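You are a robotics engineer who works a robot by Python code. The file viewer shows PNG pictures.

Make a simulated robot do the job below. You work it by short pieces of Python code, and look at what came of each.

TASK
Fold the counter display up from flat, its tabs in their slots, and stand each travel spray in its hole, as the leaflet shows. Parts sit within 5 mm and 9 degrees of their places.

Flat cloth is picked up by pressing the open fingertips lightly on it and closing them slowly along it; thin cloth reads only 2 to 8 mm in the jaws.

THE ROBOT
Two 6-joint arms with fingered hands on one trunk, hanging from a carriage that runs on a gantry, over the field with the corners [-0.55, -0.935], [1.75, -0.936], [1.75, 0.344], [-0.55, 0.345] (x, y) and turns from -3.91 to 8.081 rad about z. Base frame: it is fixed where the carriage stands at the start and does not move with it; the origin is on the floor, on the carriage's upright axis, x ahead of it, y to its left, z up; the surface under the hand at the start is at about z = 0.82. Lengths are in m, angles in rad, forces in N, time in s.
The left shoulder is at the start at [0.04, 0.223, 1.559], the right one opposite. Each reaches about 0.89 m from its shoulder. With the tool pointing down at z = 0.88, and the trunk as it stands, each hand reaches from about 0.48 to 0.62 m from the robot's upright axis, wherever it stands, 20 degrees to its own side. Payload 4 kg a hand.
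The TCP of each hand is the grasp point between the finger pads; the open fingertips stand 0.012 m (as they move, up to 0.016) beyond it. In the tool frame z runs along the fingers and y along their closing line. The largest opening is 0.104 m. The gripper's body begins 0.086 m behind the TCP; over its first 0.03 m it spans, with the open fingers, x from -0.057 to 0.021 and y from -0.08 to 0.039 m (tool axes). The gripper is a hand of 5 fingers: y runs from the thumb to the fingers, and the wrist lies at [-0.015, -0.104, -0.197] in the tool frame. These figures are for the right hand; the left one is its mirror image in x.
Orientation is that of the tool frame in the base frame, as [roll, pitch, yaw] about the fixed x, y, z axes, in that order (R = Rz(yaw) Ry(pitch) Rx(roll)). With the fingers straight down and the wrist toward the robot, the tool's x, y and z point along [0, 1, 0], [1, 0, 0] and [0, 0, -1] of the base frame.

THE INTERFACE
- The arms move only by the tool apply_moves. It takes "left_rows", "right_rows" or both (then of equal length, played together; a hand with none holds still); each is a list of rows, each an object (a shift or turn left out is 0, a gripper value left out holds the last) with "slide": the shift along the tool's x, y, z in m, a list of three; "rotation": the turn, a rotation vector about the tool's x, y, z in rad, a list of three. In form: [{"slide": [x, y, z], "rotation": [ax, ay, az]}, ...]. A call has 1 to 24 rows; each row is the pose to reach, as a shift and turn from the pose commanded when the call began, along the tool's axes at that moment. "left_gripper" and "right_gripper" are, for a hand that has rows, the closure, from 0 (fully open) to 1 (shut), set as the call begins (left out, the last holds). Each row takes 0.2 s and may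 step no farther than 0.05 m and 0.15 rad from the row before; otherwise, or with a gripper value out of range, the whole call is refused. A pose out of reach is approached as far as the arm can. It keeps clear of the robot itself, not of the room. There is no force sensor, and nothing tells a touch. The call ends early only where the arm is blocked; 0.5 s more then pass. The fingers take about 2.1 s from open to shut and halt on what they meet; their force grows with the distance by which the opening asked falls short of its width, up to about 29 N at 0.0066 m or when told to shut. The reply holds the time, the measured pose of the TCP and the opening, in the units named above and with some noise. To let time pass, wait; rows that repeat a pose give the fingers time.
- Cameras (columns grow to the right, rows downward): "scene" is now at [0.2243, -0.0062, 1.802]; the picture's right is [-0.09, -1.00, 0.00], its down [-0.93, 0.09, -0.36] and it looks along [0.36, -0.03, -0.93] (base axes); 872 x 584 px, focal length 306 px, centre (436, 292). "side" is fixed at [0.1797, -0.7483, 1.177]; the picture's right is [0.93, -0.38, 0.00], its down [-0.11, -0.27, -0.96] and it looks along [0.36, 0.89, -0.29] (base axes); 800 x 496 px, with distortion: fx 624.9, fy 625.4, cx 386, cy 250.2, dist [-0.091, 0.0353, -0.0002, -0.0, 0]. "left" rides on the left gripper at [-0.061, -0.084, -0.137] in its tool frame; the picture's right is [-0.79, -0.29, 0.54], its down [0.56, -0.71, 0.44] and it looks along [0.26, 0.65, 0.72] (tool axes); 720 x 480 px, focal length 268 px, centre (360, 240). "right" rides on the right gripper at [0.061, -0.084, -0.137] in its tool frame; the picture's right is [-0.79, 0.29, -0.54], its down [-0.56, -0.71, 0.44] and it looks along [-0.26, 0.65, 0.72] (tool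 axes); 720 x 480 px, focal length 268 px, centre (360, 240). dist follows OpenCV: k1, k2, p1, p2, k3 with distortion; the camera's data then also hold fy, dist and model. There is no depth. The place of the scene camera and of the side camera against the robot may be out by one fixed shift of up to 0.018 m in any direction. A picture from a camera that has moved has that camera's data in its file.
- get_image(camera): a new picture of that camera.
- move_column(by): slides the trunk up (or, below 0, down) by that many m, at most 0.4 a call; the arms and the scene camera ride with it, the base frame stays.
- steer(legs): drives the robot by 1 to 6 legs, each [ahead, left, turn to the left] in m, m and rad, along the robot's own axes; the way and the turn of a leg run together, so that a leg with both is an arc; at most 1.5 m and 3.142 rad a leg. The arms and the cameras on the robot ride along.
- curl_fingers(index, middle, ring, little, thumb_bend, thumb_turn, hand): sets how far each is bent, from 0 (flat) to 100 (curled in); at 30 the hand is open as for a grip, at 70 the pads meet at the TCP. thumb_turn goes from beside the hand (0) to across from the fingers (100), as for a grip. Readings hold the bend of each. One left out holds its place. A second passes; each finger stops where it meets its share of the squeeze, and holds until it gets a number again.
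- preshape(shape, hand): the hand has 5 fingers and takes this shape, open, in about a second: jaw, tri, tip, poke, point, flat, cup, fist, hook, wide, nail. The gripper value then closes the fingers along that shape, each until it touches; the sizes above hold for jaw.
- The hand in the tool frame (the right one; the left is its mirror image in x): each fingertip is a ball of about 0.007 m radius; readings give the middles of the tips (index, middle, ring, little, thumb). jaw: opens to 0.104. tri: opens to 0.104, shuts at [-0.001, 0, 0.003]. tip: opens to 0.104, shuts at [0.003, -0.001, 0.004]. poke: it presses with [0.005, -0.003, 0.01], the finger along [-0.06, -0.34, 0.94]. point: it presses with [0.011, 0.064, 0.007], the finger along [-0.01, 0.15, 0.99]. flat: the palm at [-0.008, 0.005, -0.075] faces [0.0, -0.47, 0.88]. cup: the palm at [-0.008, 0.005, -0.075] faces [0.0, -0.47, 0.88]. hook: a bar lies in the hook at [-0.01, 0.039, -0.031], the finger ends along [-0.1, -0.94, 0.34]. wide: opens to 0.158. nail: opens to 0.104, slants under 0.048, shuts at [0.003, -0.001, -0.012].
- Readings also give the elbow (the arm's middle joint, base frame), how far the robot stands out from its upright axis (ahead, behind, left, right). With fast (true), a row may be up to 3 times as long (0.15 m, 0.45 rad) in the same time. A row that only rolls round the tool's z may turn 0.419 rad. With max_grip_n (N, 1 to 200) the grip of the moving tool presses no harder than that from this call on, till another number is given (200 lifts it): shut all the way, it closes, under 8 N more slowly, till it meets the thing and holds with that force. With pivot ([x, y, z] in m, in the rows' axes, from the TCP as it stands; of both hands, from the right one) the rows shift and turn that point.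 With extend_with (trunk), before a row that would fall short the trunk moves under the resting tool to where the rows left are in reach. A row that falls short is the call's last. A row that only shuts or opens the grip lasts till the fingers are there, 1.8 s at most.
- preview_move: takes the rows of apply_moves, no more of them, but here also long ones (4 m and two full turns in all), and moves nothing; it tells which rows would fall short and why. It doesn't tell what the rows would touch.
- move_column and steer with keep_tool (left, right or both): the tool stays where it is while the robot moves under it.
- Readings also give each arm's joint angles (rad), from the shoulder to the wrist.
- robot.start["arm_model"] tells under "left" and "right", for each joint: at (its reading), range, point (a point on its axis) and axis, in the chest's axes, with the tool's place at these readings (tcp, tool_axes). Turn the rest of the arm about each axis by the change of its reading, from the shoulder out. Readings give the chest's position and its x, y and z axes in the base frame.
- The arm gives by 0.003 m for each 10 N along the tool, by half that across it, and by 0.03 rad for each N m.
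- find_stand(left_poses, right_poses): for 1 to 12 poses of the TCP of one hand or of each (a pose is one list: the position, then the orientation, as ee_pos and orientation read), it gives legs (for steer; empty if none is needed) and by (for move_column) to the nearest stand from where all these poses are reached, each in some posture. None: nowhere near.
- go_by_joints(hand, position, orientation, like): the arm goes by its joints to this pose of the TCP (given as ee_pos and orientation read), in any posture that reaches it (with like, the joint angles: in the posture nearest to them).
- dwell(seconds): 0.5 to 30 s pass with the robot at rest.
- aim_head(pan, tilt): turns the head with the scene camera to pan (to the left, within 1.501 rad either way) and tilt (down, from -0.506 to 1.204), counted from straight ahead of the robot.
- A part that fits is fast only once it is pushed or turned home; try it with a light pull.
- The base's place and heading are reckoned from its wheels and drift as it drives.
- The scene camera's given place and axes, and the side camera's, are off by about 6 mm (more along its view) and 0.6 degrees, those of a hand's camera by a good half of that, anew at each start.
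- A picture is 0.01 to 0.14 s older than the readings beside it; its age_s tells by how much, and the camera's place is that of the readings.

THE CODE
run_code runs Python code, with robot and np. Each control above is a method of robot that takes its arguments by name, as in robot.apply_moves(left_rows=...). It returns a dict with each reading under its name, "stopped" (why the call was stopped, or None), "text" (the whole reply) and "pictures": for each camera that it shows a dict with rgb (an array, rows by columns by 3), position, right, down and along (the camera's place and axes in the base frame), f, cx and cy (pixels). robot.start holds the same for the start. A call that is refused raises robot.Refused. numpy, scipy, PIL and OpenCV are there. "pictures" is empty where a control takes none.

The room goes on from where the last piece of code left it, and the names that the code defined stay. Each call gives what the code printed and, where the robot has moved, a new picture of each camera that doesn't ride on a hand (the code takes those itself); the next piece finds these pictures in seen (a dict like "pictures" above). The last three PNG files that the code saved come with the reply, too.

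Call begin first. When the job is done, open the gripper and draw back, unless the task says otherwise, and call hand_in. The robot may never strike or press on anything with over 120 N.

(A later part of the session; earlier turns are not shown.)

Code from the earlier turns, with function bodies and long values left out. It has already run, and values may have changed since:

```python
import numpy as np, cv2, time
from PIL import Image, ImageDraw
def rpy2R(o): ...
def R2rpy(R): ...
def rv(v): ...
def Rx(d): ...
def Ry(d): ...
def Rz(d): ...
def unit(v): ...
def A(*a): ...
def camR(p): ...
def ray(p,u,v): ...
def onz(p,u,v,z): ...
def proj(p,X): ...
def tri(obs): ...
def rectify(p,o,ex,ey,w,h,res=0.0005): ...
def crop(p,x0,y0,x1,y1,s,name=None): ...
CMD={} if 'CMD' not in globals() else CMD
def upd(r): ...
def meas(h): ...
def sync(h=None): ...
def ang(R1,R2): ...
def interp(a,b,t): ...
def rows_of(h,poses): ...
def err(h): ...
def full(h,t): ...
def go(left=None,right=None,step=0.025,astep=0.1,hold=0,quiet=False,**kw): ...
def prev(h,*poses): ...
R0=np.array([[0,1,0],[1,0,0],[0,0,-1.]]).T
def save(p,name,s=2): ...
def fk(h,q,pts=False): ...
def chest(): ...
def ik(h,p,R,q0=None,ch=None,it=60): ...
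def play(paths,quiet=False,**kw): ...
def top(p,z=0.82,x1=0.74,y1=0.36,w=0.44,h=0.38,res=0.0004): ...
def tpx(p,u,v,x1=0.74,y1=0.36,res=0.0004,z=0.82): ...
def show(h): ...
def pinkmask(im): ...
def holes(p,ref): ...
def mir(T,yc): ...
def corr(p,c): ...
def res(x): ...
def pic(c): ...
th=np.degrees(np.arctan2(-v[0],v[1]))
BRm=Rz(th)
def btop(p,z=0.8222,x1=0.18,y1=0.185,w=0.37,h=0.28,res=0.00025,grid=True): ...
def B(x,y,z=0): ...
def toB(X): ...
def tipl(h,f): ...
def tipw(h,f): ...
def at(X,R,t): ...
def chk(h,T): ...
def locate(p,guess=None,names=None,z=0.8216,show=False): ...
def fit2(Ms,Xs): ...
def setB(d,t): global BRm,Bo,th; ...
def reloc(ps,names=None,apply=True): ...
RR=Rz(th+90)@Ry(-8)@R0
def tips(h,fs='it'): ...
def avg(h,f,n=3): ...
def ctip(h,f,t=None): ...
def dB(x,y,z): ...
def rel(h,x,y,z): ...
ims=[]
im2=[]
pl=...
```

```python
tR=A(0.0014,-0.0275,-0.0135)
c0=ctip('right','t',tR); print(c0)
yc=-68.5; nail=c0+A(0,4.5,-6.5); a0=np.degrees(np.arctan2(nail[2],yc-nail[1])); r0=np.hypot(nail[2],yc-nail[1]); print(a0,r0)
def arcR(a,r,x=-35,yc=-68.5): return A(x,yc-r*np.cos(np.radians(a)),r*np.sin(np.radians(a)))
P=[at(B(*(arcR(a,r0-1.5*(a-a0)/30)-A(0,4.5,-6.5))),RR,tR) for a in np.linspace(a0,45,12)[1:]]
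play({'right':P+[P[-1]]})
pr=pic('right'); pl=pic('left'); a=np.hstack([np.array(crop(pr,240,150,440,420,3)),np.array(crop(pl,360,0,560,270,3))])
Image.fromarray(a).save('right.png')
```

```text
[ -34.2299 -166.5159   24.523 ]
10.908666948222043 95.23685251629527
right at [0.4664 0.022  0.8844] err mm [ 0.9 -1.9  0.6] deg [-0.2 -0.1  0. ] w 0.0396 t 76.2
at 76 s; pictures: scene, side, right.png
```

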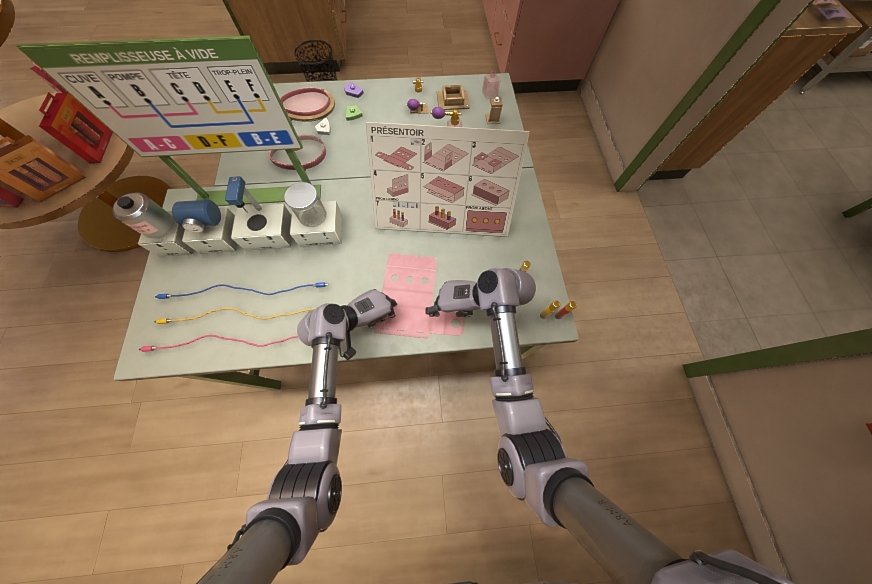

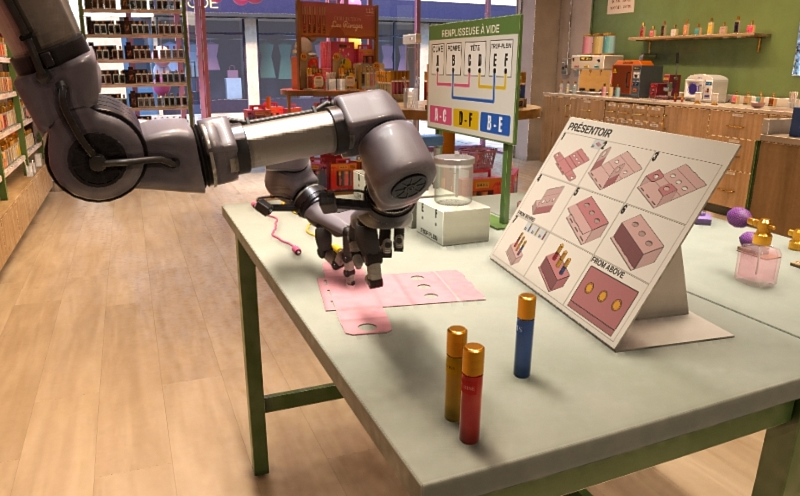

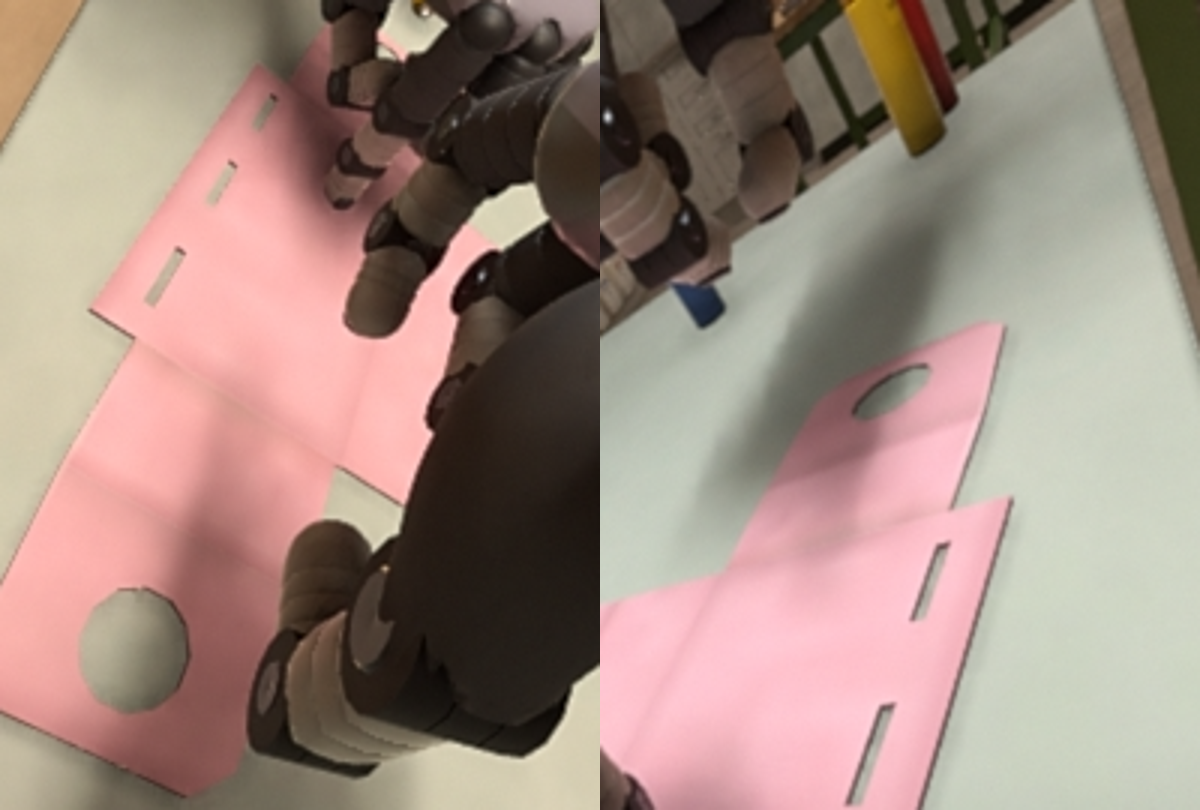

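```python
go(right=at(B(-50,-175,80),RR,tR),hold=2)
pr=pic('right'); reloc([pr],names=['slotL','slotM','slotR','wHoleR','holeL','holeM','holeR'],apply=False)
# model of the blank, mm, blank frame
def panels(aR=0,fR=0,aL=0,fL=0,b=0,t=0,f=0,z0=0.75):
    out={}
    out['base']=np.array([[0,75,z0],[0,-75,z0],[-86.5,-75,z0],[-86.5,75,z0]],float)
    for sg,a,fl,n in [(-1,aR,fR,'R'),(1,aL,fL,'L')]:
        o=A(0,sg*75,z0); d=A(0,sg*np.cos(np.radians(a)),np.sin(np.radians(a))); o2=o+42*d
        d2=A(0,sg*np.cos(np.radians(a+fl)),np.sin(np.radians(a+fl))); X=A(1,0,0)
        out['wall'+n]=np.array([o,o2,o2-70.5*X,o-70.5*X])
        out['flap'+n]=np.array([o2+u*d2+x*X for u,x in [(0,0),(45,-3.5),(53.5,-12),(53.5,-59),(45,-67.5),(0,-70.5)]])
        out['fh'+n]=np.array([o2+(31+13*np.cos(k))*d2+(-35.4+13*np.sin(k))*X for k in np.linspace(0,2*np.pi,16,endpoint=False)])
    Y=A(0,75.5,0); dd=lambda a:A(np.cos(np.radians(a)),0,np.sin(np.radians(a)))
    o=A(0.3,0,z0); o1=o+47*dd(b); o2=o1+75.2*dd(b+t); o3=o2+42*dd(b+t+f); 
    out['back']=np.array([o+Y,o1+Y,o1-Y,o-Y]); out['top']=np.array([o1+Y,o2+Y,o2-Y,o1-Y])
    d3=dd(b+t+f); Yu=A(0,1,0); e=[o2+Y,o3+Y]
    for yc_ in [50,0,-50]: e+=[o3+(yc_+13)*Yu,o3+(yc_+10)*Yu+3.8*d3,o3+(yc_-10)*Yu+3.8*d3,o3+(yc_-13)*Yu]
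    out['front']=np.array(e+[o3-Y,o2-Y])
    for i,y in enumerate([45,0,-45]): out['h%d'%i]=np.array([o1+(37.2+11.3*np.cos(k))*dd(b+t)+(y+11.3*np.sin(k))*Yu for k in np.linspace(0,2*np.pi,16,endpoint=False)])
    for i,y in enumerate([49.8,-0.4,-50.4]): out['s%d'%i]=np.array([[-70.7,y+13.5,z0],[-70.7,y-13.5,z0],[-75,y-13.5,z0],[-75,y+13.5,z0]])
    return out
def W(P): return np.array([B(*x) for x in P])
def overlay(p,angs,box=None,s=3,name=None,keys=None,pts=()):
    H,Wd=p['rgb'].shape[:2]; pn=panels(**angs)
    if box is None:
        uv=np.vstack([proj(p,W(v)) for v in pn.values()]); box=(int(max(0,uv[:,0].min()-20)),int(max(0,uv[:,1].min()-20)),int(min(Wd,uv[:,0].max()+20)),int(min(H,uv[:,1].max()+20)))
    im=crop(p,*box,s); d=ImageDraw.Draw(im)
    f=lambda X:[((u-box[0]+0.5)*s,(v-box[1]+0.5)*s) for u,v in proj(p,X)]
    for k,v in pn.items():
        if keys and k not in keys: continue
        q=f(W(v)); d.line(q+q[:1],fill=(0,200,255),width=1)
    for X in pts:
        (u,v),=f(X); d.ellipse([u-3,v-3,u+3,v+3],outline=(255,255,0))
    if name: im.save(name)
    return im
reloc([pr],names=['slotL','slotM','slotR','wHoleR'])
overlay(pr,{},name='right.png',pts=[tipw('right','i'),tipw('right','t'),tipw('left','i')])
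print(tips('left','i'))
```

```text
right at [ 0.4433 -0.0111  0.8926] err mm [-0.8 -2.6  1.4] deg [-0.2 -0.1  0. ] w 0.0396 t 77.1
right ['wHoleR', 'slotM', 'slotR'] (array([-2.1384,  7.0375]), np.float64(0.002175255202892484), np.float64(0.24462800561263975))
fit [-2.1384  7.0375] 0.002175255202892484 0.24462800561263975
right ['wHoleR', 'slotM', 'slotR'] (array([-2.1384,  7.0375]), np.float64(0.002175255202892484), np.float64(0.24462800561263975))
fit [-2.1384  7.0375] 0.002175255202892484 0.24462800561263975
i=[-33.5  31.5   7.7]
at 77 s; pictures: scene, side, right.png
```

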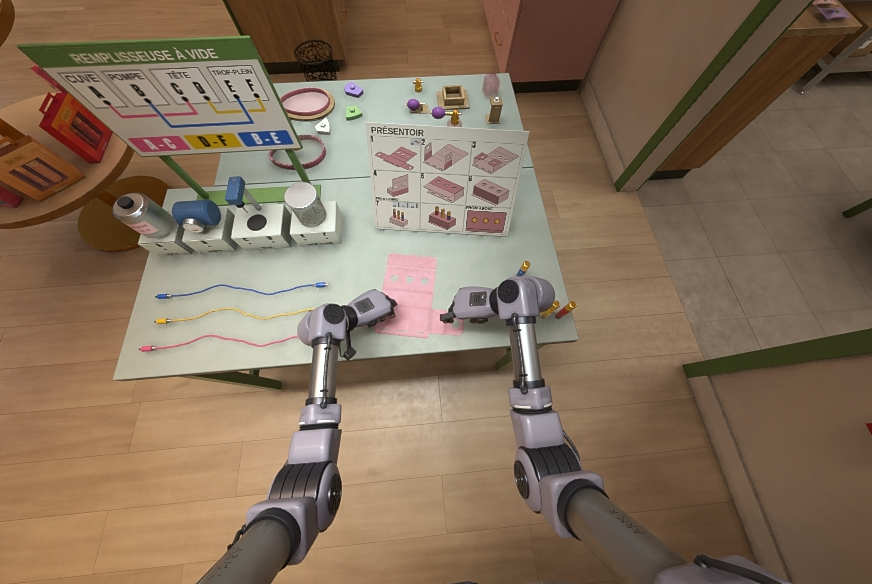

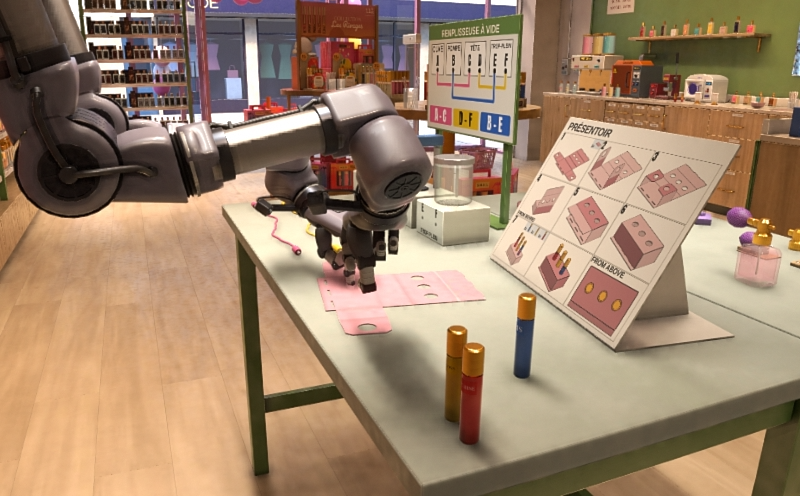

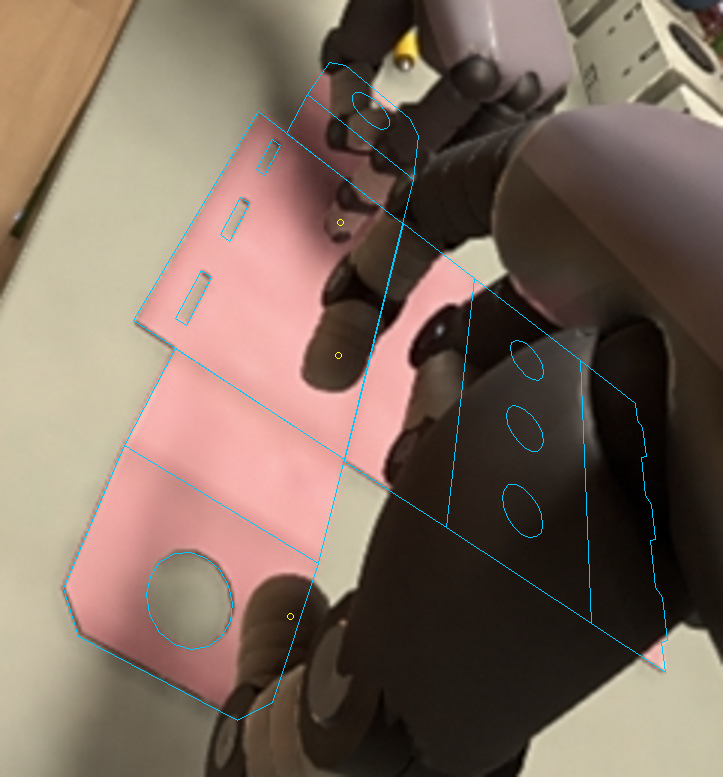

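```python
go(left=rel('left',0,0,-0.7),quiet=True)
go(right=at(B(-35,-186,20),RR,tR),hold=1,quiet=True)
go(right=at(B(-35,-186,5.5),RR,tR),step=0.005,hold=2,quiet=True); print(avg('right','t'))
go(right=at(B(-35,-176,5.5),RR,tR),step=0.003,hold=1,quiet=True); print(avg('right','t'))
go(right=at(B(-35,-172.8,5.5),RR,tR),step=0.002,hold=1,quiet=True); print(avg('right','t'))
def ballF(phi,r=51.3): return A(-35,-117-r*np.cos(np.radians(phi))-4.5,r*np.sin(np.radians(phi))+5.5)
ims=[];im2=[]
for ph in [[2,4,7,10,14],[18,23,28,33],[38,44,50,56]]:
    P=[at(B(*ballF(a)),RR,tR) for a in ph]; play({'right':P+[P[-1]]},quiet=True)
    print(np.round(ctip('right','t',tR),1),avg('right','t',2))
    pr=pic('right'); ims.append(np.array(crop(pr,260,220,420,420,3)))
    pl=pic('left'); im2.append(np.array(crop(pl,380,20,540,220,3)))
Image.fromarray(np.vstack([np.hstack(ims),np.hstack(im2)])).save('right.png')
```

```text
(array([ -32.5821, -187.1977,    6.968 ]), array([ 0.5382, -0.7105,  1.8414]))
(array([ -33.6514, -176.7809,    7.126 ]), array([0.7715, 0.3652, 2.7414]))
(array([ -32.8254, -176.1199,    5.4611]), array([ 1.8742, -0.6785,  0.8414]))
[ -35.  -171.3   17.9] (array([ -32.7644, -174.3449,   19.4468]), array([ 0.7897, -1.4756,  2.4308]))
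[ -35.  -164.5   33.4] (array([ -35.0323, -166.2808,   36.0151]), array([-0.4707, -1.4093,  2.3014]))
[ -35.  -150.2   48. ] (array([ -33.8691, -146.1773,   52.267 ]), array([ 0.453 , -0.8945,  3.0117]))
at 87 s; pictures: scene, side, right.png
```

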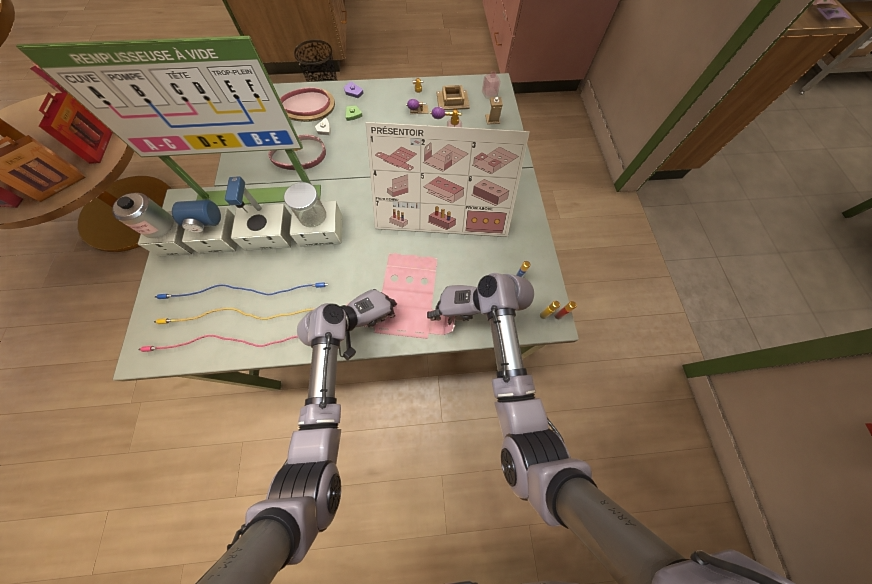

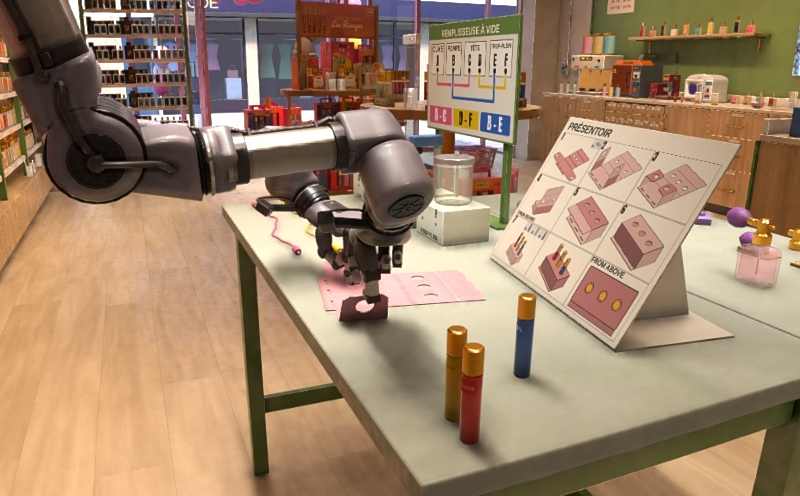

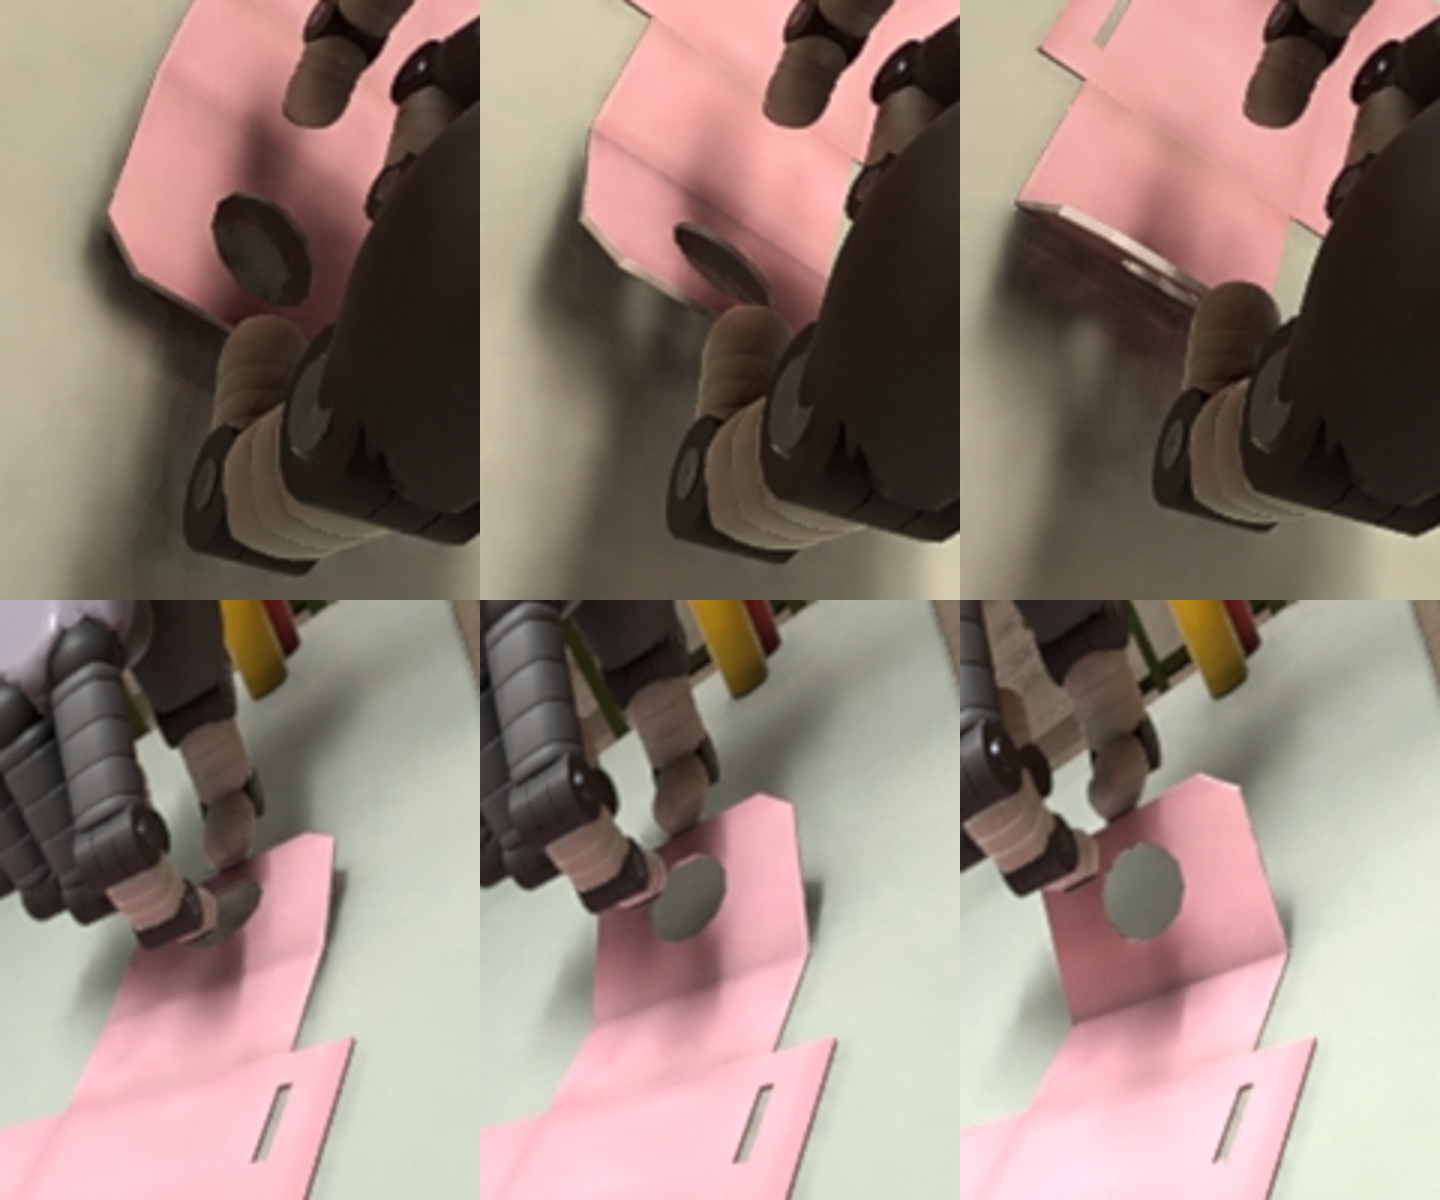

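```python
pl0=pl
go(right=at(B(-35,-165,56),RR,tR),step=0.004,quiet=True)
go(right=at(B(-45,-190,70),RR,tR),step=0.01,hold=2,quiet=True)
pr=pic('right'); pl=pic('left')
def grid(p,box,s,step=10):
    im=crop(p,*box,s); d=ImageDraw.Draw(im)
    for u in range((box[0]//step+1)*step,box[2],step):
        x=(u-box[0]+0.5)*s; d.line([x,0,x,6],fill=(255,255,0)); 
        if u%(2*step)==0: d.text((x-8,7),str(u),fill=(255,255,0))
    for v in range((box[1]//step+1)*step,box[3],step):
        y=(v-box[1]+0.5)*s; d.line([0,y,6,y],fill=(255,255,0))
        if v%(2*step)==0: d.text((7,y-5),str(v),fill=(255,255,0))
    return im
def cat(ims,name):
    H=max(i.height for i in ims); out=Image.new('RGB',(sum(i.width for i in ims),H)); x=0
    for i in ims: out.paste(i,(x,0)); x+=i.width
    out.save(name)
cat([overlay(pr,dict(fR=35),box=(240,200,420,420),s=4),overlay(pl,dict(fR=35),box=(400,60,540,220),s=4),overlay(pl0,dict(fR=58),box=(400,60,540,220),s=4)],'right.png')
```

```text
at 89 s; pictures: scene, side, right.png
```

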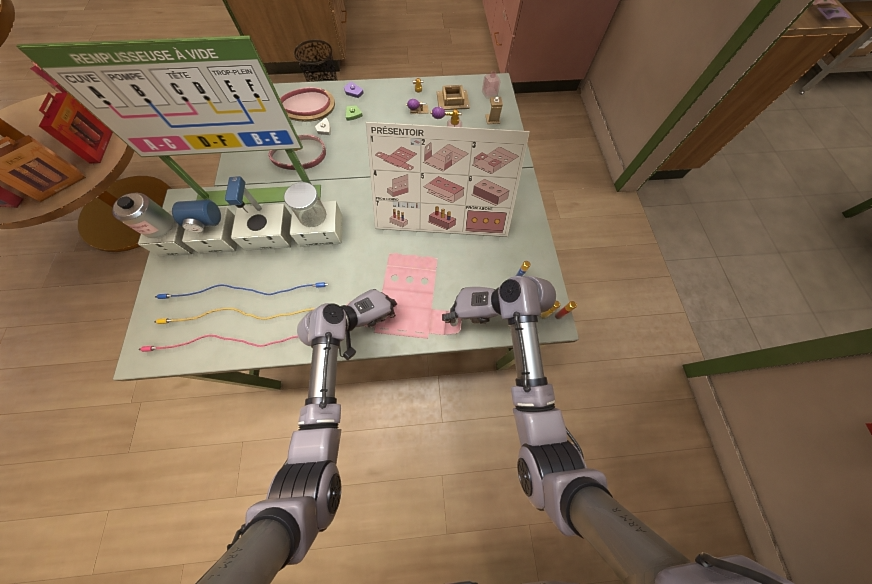

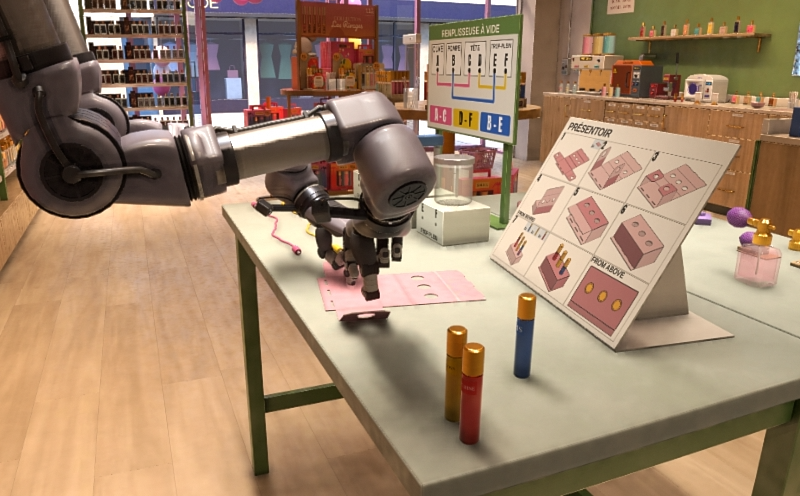

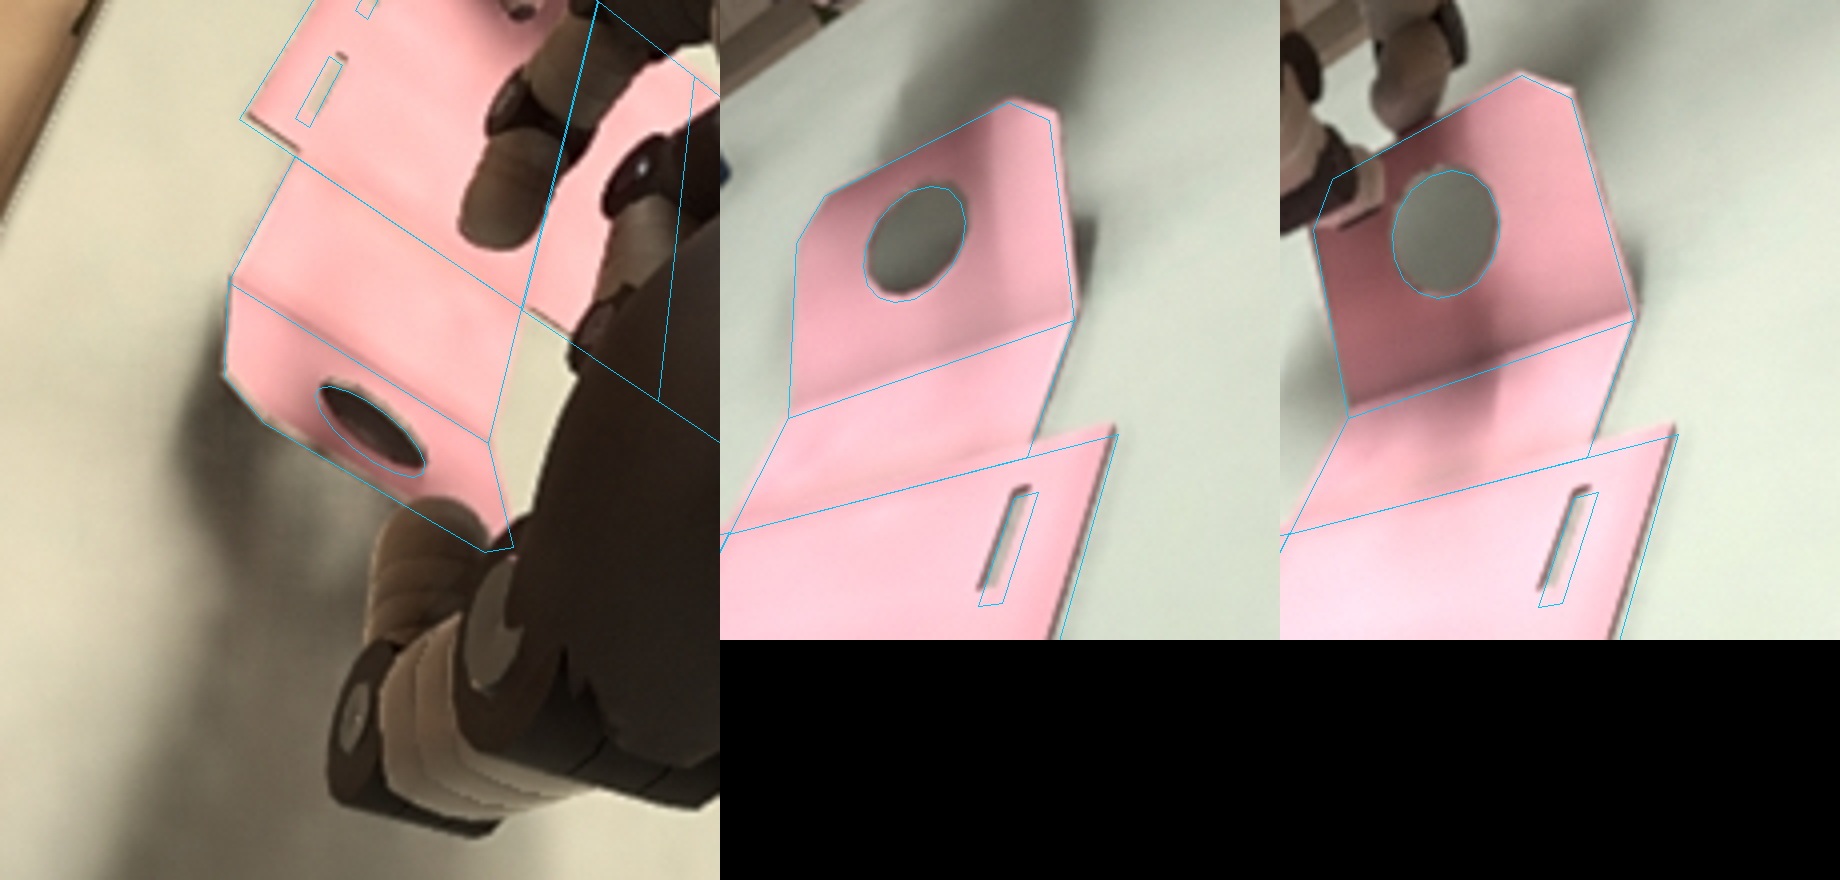

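```python
tL=A(-0.0051,-0.0006,0.0028)
go(left=rel('left',0,0,8),step=0.004,quiet=True)
go(left=rel('left',0,10,50),right=at(B(-45,-200,110),RR,tR),quiet=True)
r=upd(robot.steer(legs=[[0,0.03,0]],keep_tool='both')); print(r['stopped'],r['chest position']); sync()
upd(robot.preshape(shape='point',hand='right'))
for b in [0,8,16]:
    upd(robot.curl_fingers(index=b,hand='right')); show('right')
upd(robot.dwell(seconds=1)); show('right')
RL=Rz(th-85)@Ry(-15)@R0
T=at(B(25,25,40),RL,tL); print(chk('left',T)); print(prev('left',T,at(B(25,25,5),RL,tL))[:200])
tI=tipl('right','i')
for tilt in [0,8]:
  RR=Rz(th+90)@Ry(tilt)@R0
  for X in [(-56,-180,18),(-56,-68,83),(-56,-25,35)]:
    T=at(B(*X),RR,tI); print(tilt,X,chk('right',T))
```

```text
None [-0.0003, 0.1202, 1.422]
right fingers [3.0, 100.0, 100.0, 100.0, 99.0, 87.0] 0.0479 [[14.8, 94.1, -21.9], [-9.9, -7.0, -57.6], [-25.2, -9.7, -62.9], [-41.5, -12.5, -66.9], [17.8, 31.6, -26.3]]
right fingers [7.0, 100.0, 100.0, 100.0, 99.0, 87.0] 0.0432 [[14.5, 87.9, -15.1], [-9.9, -7.0, -57.6], [-25.2, -9.7, -62.9], [-41.5, -12.5, -66.9], [17.8, 31.6, -26.3]]
right fingers [16.0, 100.0, 100.0, 100.0, 99.0, 87.0] 0.0357 [[12.6, 77.8, -7.0], [-9.9, -7.0, -57.6], [-25.2, -9.7, -62.9], [-41.5, -12.5, -66.9], [17.8, 31.6, -26.3]]
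right fingers [16.0, 100.0, 100.0, 100.0, 99.0, 87.0] 0.0357 [[12.6, 77.8, -7.0], [-9.9, -7.0, -57.6], [-25.2, -9.7, -62.9], [-41.5, -12.5, -66.9], [17.8, 31.6, -26.3]]
left q=[ 0.76 -0.13  0.    0.52  0.83 -1.38 -1.78] e=0.0078 elbow=[0.33 0.3  1.23] wrist=[0.58 0.3  1.03]
left hand would fall short: row 1, 2 (row 1: the arm is stretched; short by 0.004 m and 0.035 rad; the last pose is in reach with the trunk moved by -0.15 m; with extend_with the robot looks for a pla
0 (-56, -180, 18) right q=[ 0.13  0.16  0.    1.47  0.8  -1.49 -1.42] e=0.0000 elbow=[ 0.11 -0.16  1.09] wrist=[ 0.42 -0.22  1.03]
0 (-56, -68, 83) right q=[ 0.17 -0.12  0.    1.63  0.51 -1.64 -1.29] e=0.0002 elbow=[ 0.13 -0.06  1.09] wrist=[ 0.44 -0.11  1.09]
0 (-56, -25, 35) right q=[ 0.21 -0.21  0.    1.41  0.43 -1.47 -1.36] e=0.0000 elbow=[ 0.14 -0.03  1.1 ] wrist=[ 0.45 -0.07  1.05]
8 (-56, -180, 18) right q=[ 0.13  0.09  0.    1.52  0.58 -1.56 -1.37] e=0.0000 elbow=[ 0.12 -0.13  1.09] wrist=[ 0.43 -0.19  1.05]
8 (-56, -68, 83) right q=[ 0.2  -0.22  0.    1.63  0.28 -1.71 -1.29] e=0.0001 elbow=[ 0.14 -0.03  1.1 ] wrist=[ 0.45 -0.08  1.12]
8 (-56, -25, 35) right q=[ 0.22 -0.28  0.    1.41  0.21 -1.52 -1.33] e=0.0000 elbow=[ 0.14 -0.01  1.11] wrist=[ 0.46 -0.04  1.07]
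at 98 s; pictures: scene, side
```

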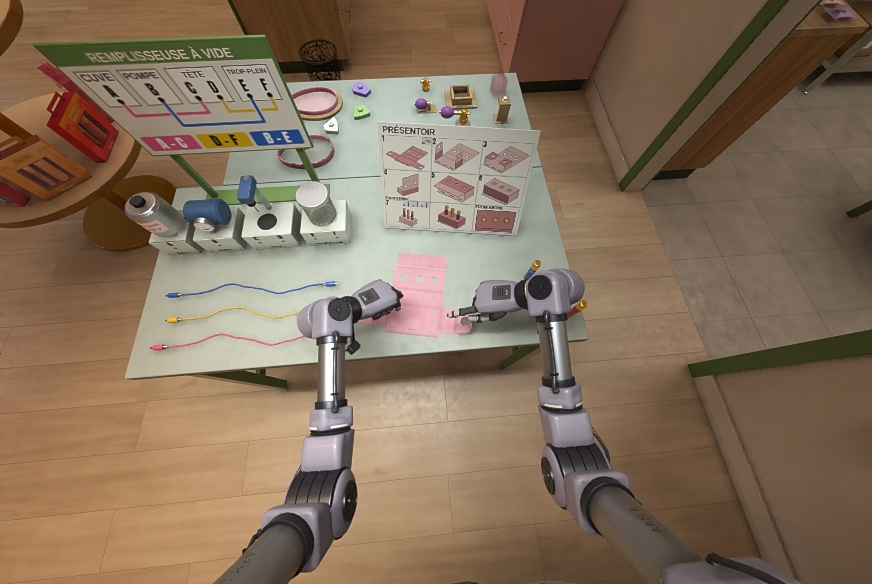

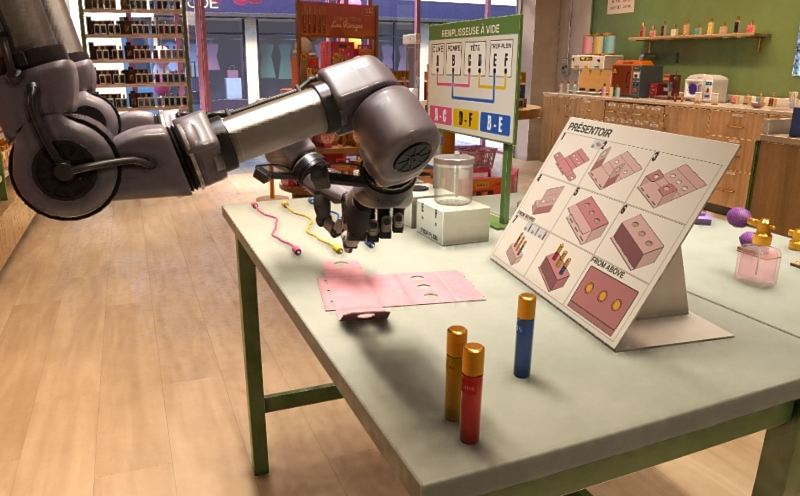

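```python
r=upd(robot.move_column(by=-0.04,keep_tool='both')); print(r['stopped'],r['chest position']); sync()
upd(robot.curl_fingers(index=5,hand='right')); 
RL=Rz(th-70)@Ry(-15)@R0; RR=Rz(th+90)@R0; tI=tipl('right','i'); show('right')
T=at(B(25,25,60),RL,tL); print(chk('left',T))
go(left=T,right=at(B(-56,-190,70),RR,tI),hold=2)
pl=pic('left');pr=pic('right'); reloc([pl,pr],names=['slotL','slotM','slotR','holeL','holeM','holeR'],apply=False)
cat([overlay(pl,dict(fR=34),s=2.5),overlay(pr,dict(fR=34),s=2.5)],'right.png')
```

```text
None [0.0006, 0.119, 1.3807]
right fingers [5.0, 100.0, 100.0, 100.0, 99.0, 87.0] 0.0452 [[14.2, 91.1, -18.5], [-9.9, -7.0, -57.6], [-25.2, -9.7, -62.9], [-41.5, -12.5, -66.9], [17.8, 31.6, -26.3]]
left q=[ 0.49 -0.16  0.    1.18  0.75 -1.46 -1.36] e=0.0000 elbow=[0.23 0.29 1.09] wrist=[0.54 0.31 1.05]
left at [0.552  0.1527 0.8838] err mm [-0.5 -1.2  0.2] deg [0.  0.1 0.2] w 0.0 t 102.2
right at [ 0.4237 -0.1365  0.8722] err mm [-1.  -1.2 -0. ] deg [-0.   0.1  0.1] w 0.0457 t 102.2
left ['holeL', 'slotL', 'slotM', 'slotR'] (array([0.4755, 1.7835]), np.float64(0.36701107464291), np.float64(2.798272369670329))
fit [0.3432 1.8312] 0.2674243922012871 2.85157337901164
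at 102 s; pictures: scene, side, right.png
```

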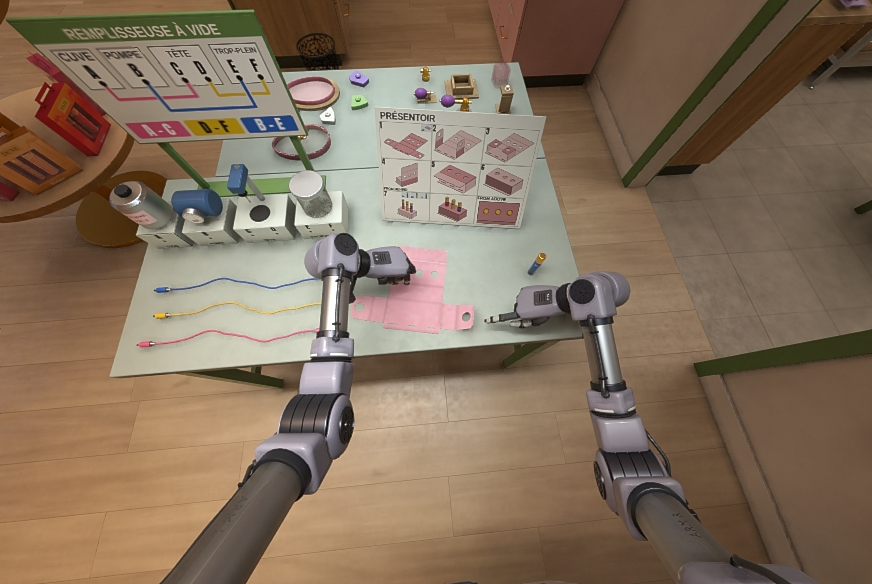

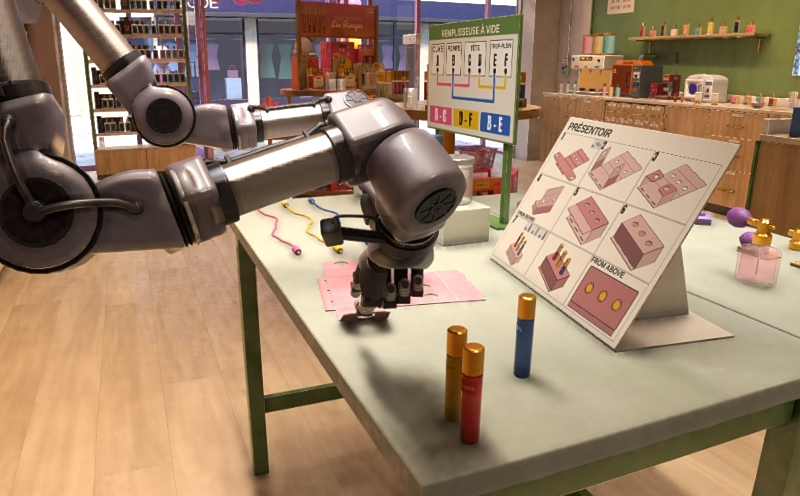

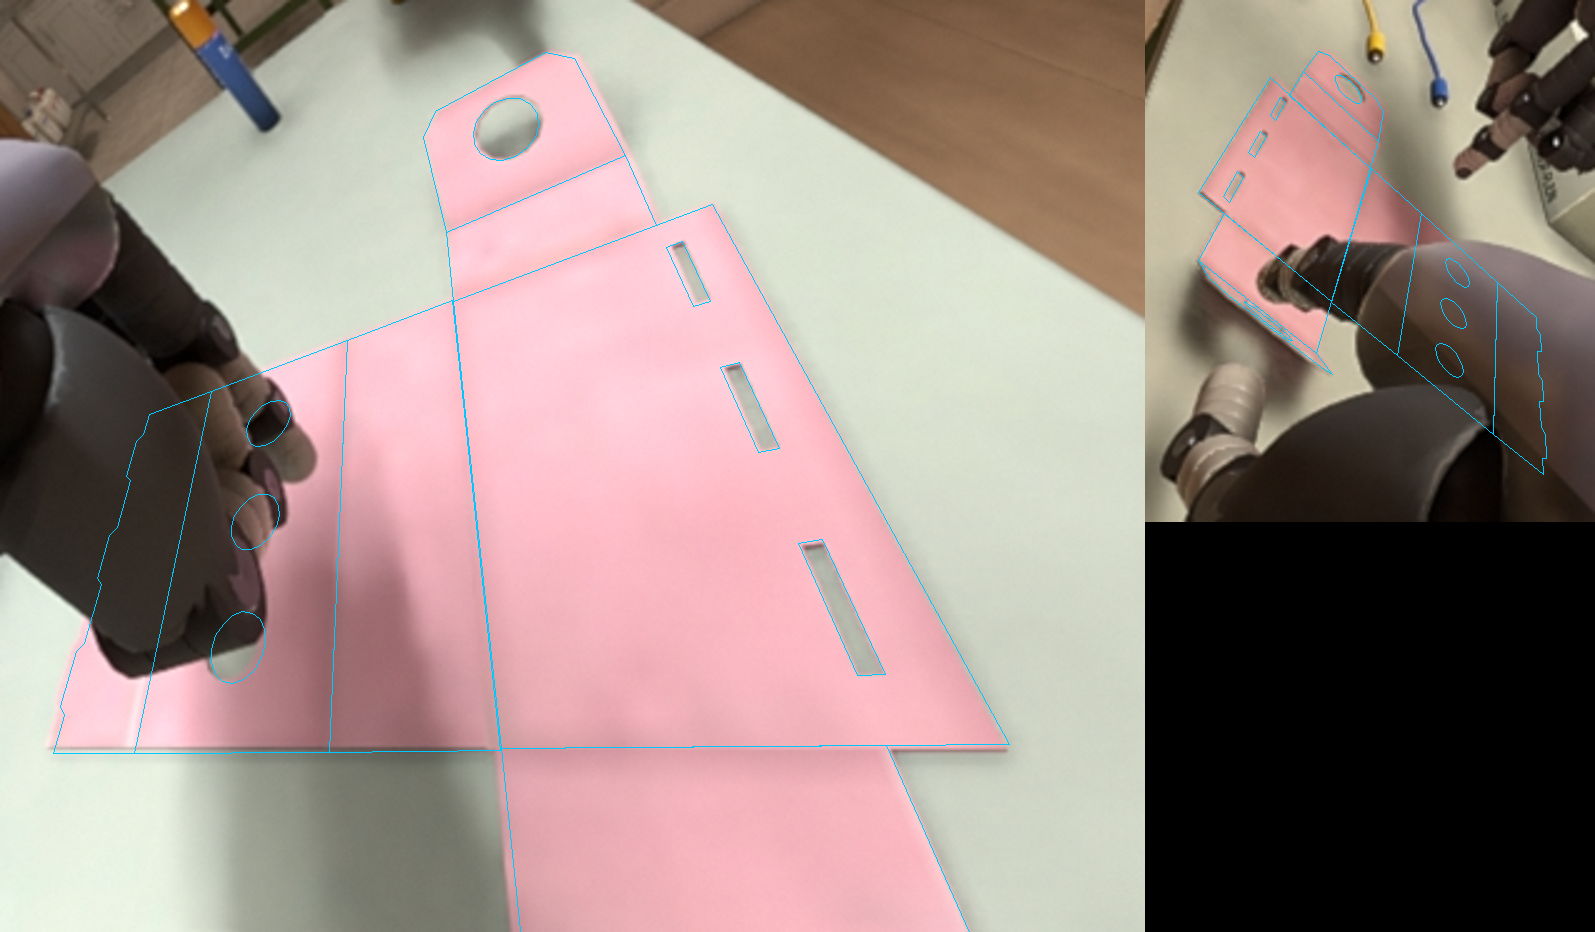

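```python
setB(A(0.2,1.0),0)
def press(h,x,y,R,t,f='i',z=8.5,over=3.0):
    go(**{h:at(B(x,y,z+12),R,t)},step=0.015,hold=1,quiet=True)
    e=avg(h,f,2)[1]
    go(**{h:at(B(x,y,z-over)-e/1000,R,t)},step=0.004,hold=2,quiet=True); print('press',h,*[np.round(v,1) for v in avg(h,f,2)])
press('left',22,25,RL,tL)
tI=A(0.0142,0.0911,-0.0185)
def Rr(yaw,tilt=0): return Rz(th+yaw)@Ry(tilt)@R0
def pol(a,R,x=-56,sg=-1): return B(x,sg*(75+R*np.cos(np.radians(a))),0.75+R*np.sin(np.radians(a)))
P0=at(B(-56,-182,50),Rr(60),tI); P1=at(B(-56,-180,19),Rr(60),tI); P2=at(pol(12.5,83),Rr(60),tI)
arc=[at(pol(a,83),Rr(60+30*(a-12.5)/82.5),tI) for a in np.linspace(12.5,95,17)[1:]]
print(prev('right',P0,P1,P2,*arc)[:300])
go(right=P0,quiet=True); go(right=P1,step=0.01,hold=1); print(tips('right'))
sd=pic('side'); pl=pic('left'); cat([crop(sd,280,200,520,400,4),crop(pl,300,0,560,200,4)],'crop.png')
```

```text
press left [23.7 23.1  9.8] [ 0.9 -0.8  1.4]
every row is in reach
right fingertips at the last pose, as now bent (base frame): [[0.45, 0.078, 0.903], [0.456, -0.023, 0.942], [0.472, -0.029, 0.948], [0.487, -0.033, 0.952], [0.436, 0.019, 0.911]]
right at [ 0.3818 -0.1106  0.8199] err mm [ 0.5  0.  -1.3] deg [ 0.1  0.  -0.2] w 0.0457 t 107.5
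i=[ -55.2 -180.    17.8] t=[ -88.6 -229.4   25.6]
at 107 s; pictures: scene, side, crop.png
```

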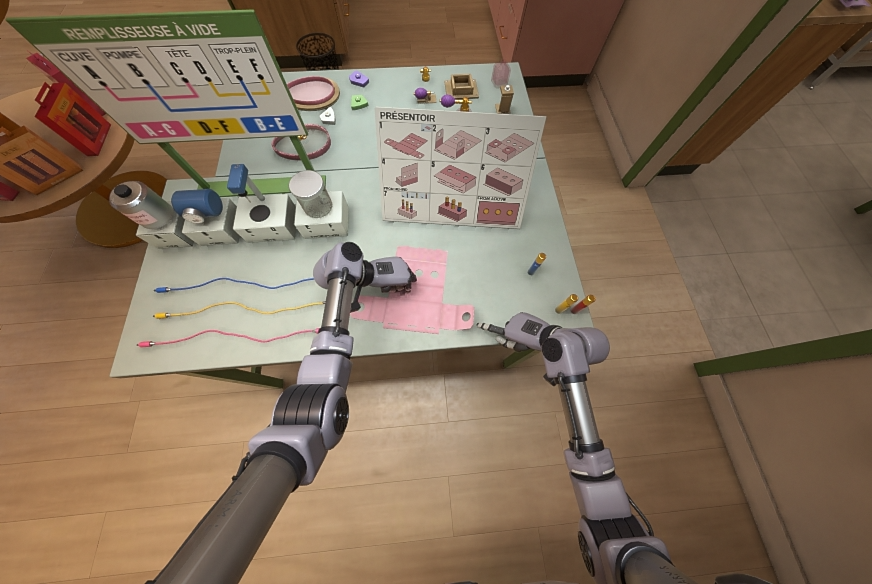

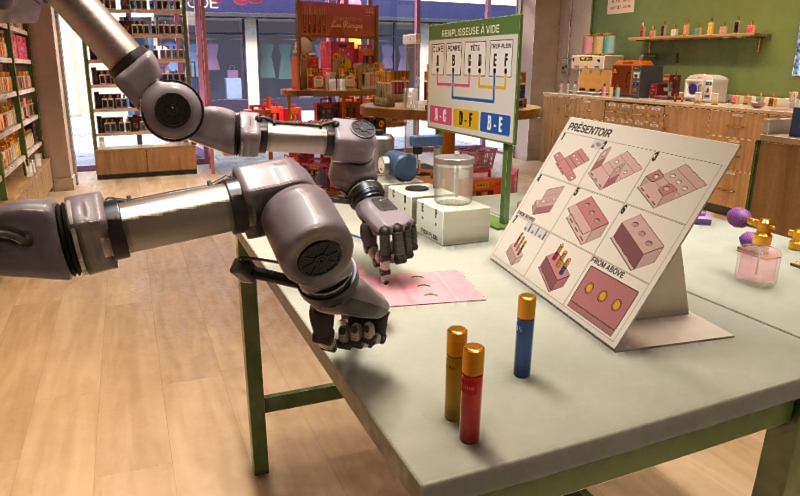

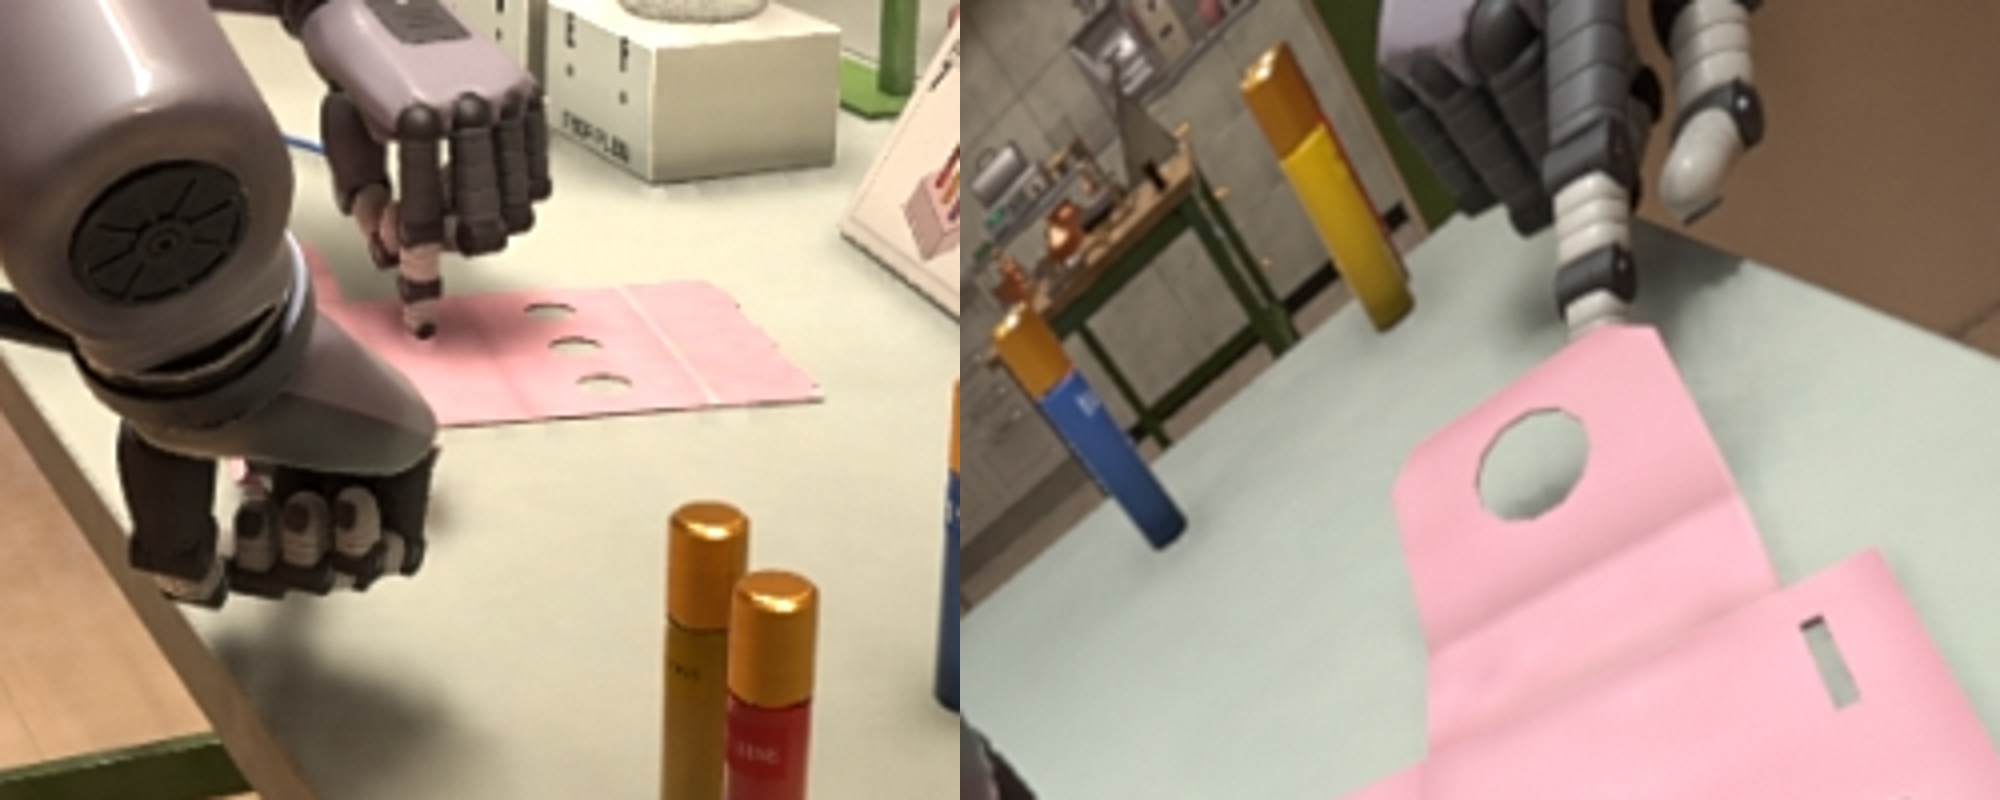

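```python
print(ctip('left','i',tL),tipl('left','i'),toB(meas('left')[0]+meas('left')[1]@tL))
go(left=rel('left',0,0,-1.5),hold=1,quiet=True); print(avg('left','i'))
ims=[]
go(right=P2,step=0.005,quiet=True); pl=pic('left'); ims.append(crop(pl,340,0,580,240,2.5))
play({'right':arc[:7]+[arc[6]]},quiet=True); pl=pic('left'); ims.append(crop(pl,340,0,580,240,2.5)); print(tips('right','i'))
pr=pic('right'); ims.append(crop(pr,240,120,480,360,2.5))
cat(ims,'crop.png')
```

```text
[22.9911 23.6933  7.9599] [-0.0054 -0.0006  0.0023] [23.0585 23.018   7.9452]
(array([23.8514, 23.9645,  7.6018]), array([ 0.3405, -0.1626,  1.1802]))
i=[ -54.  -131.4   59.7]
at 113 s; pictures: scene, side, crop.png
```

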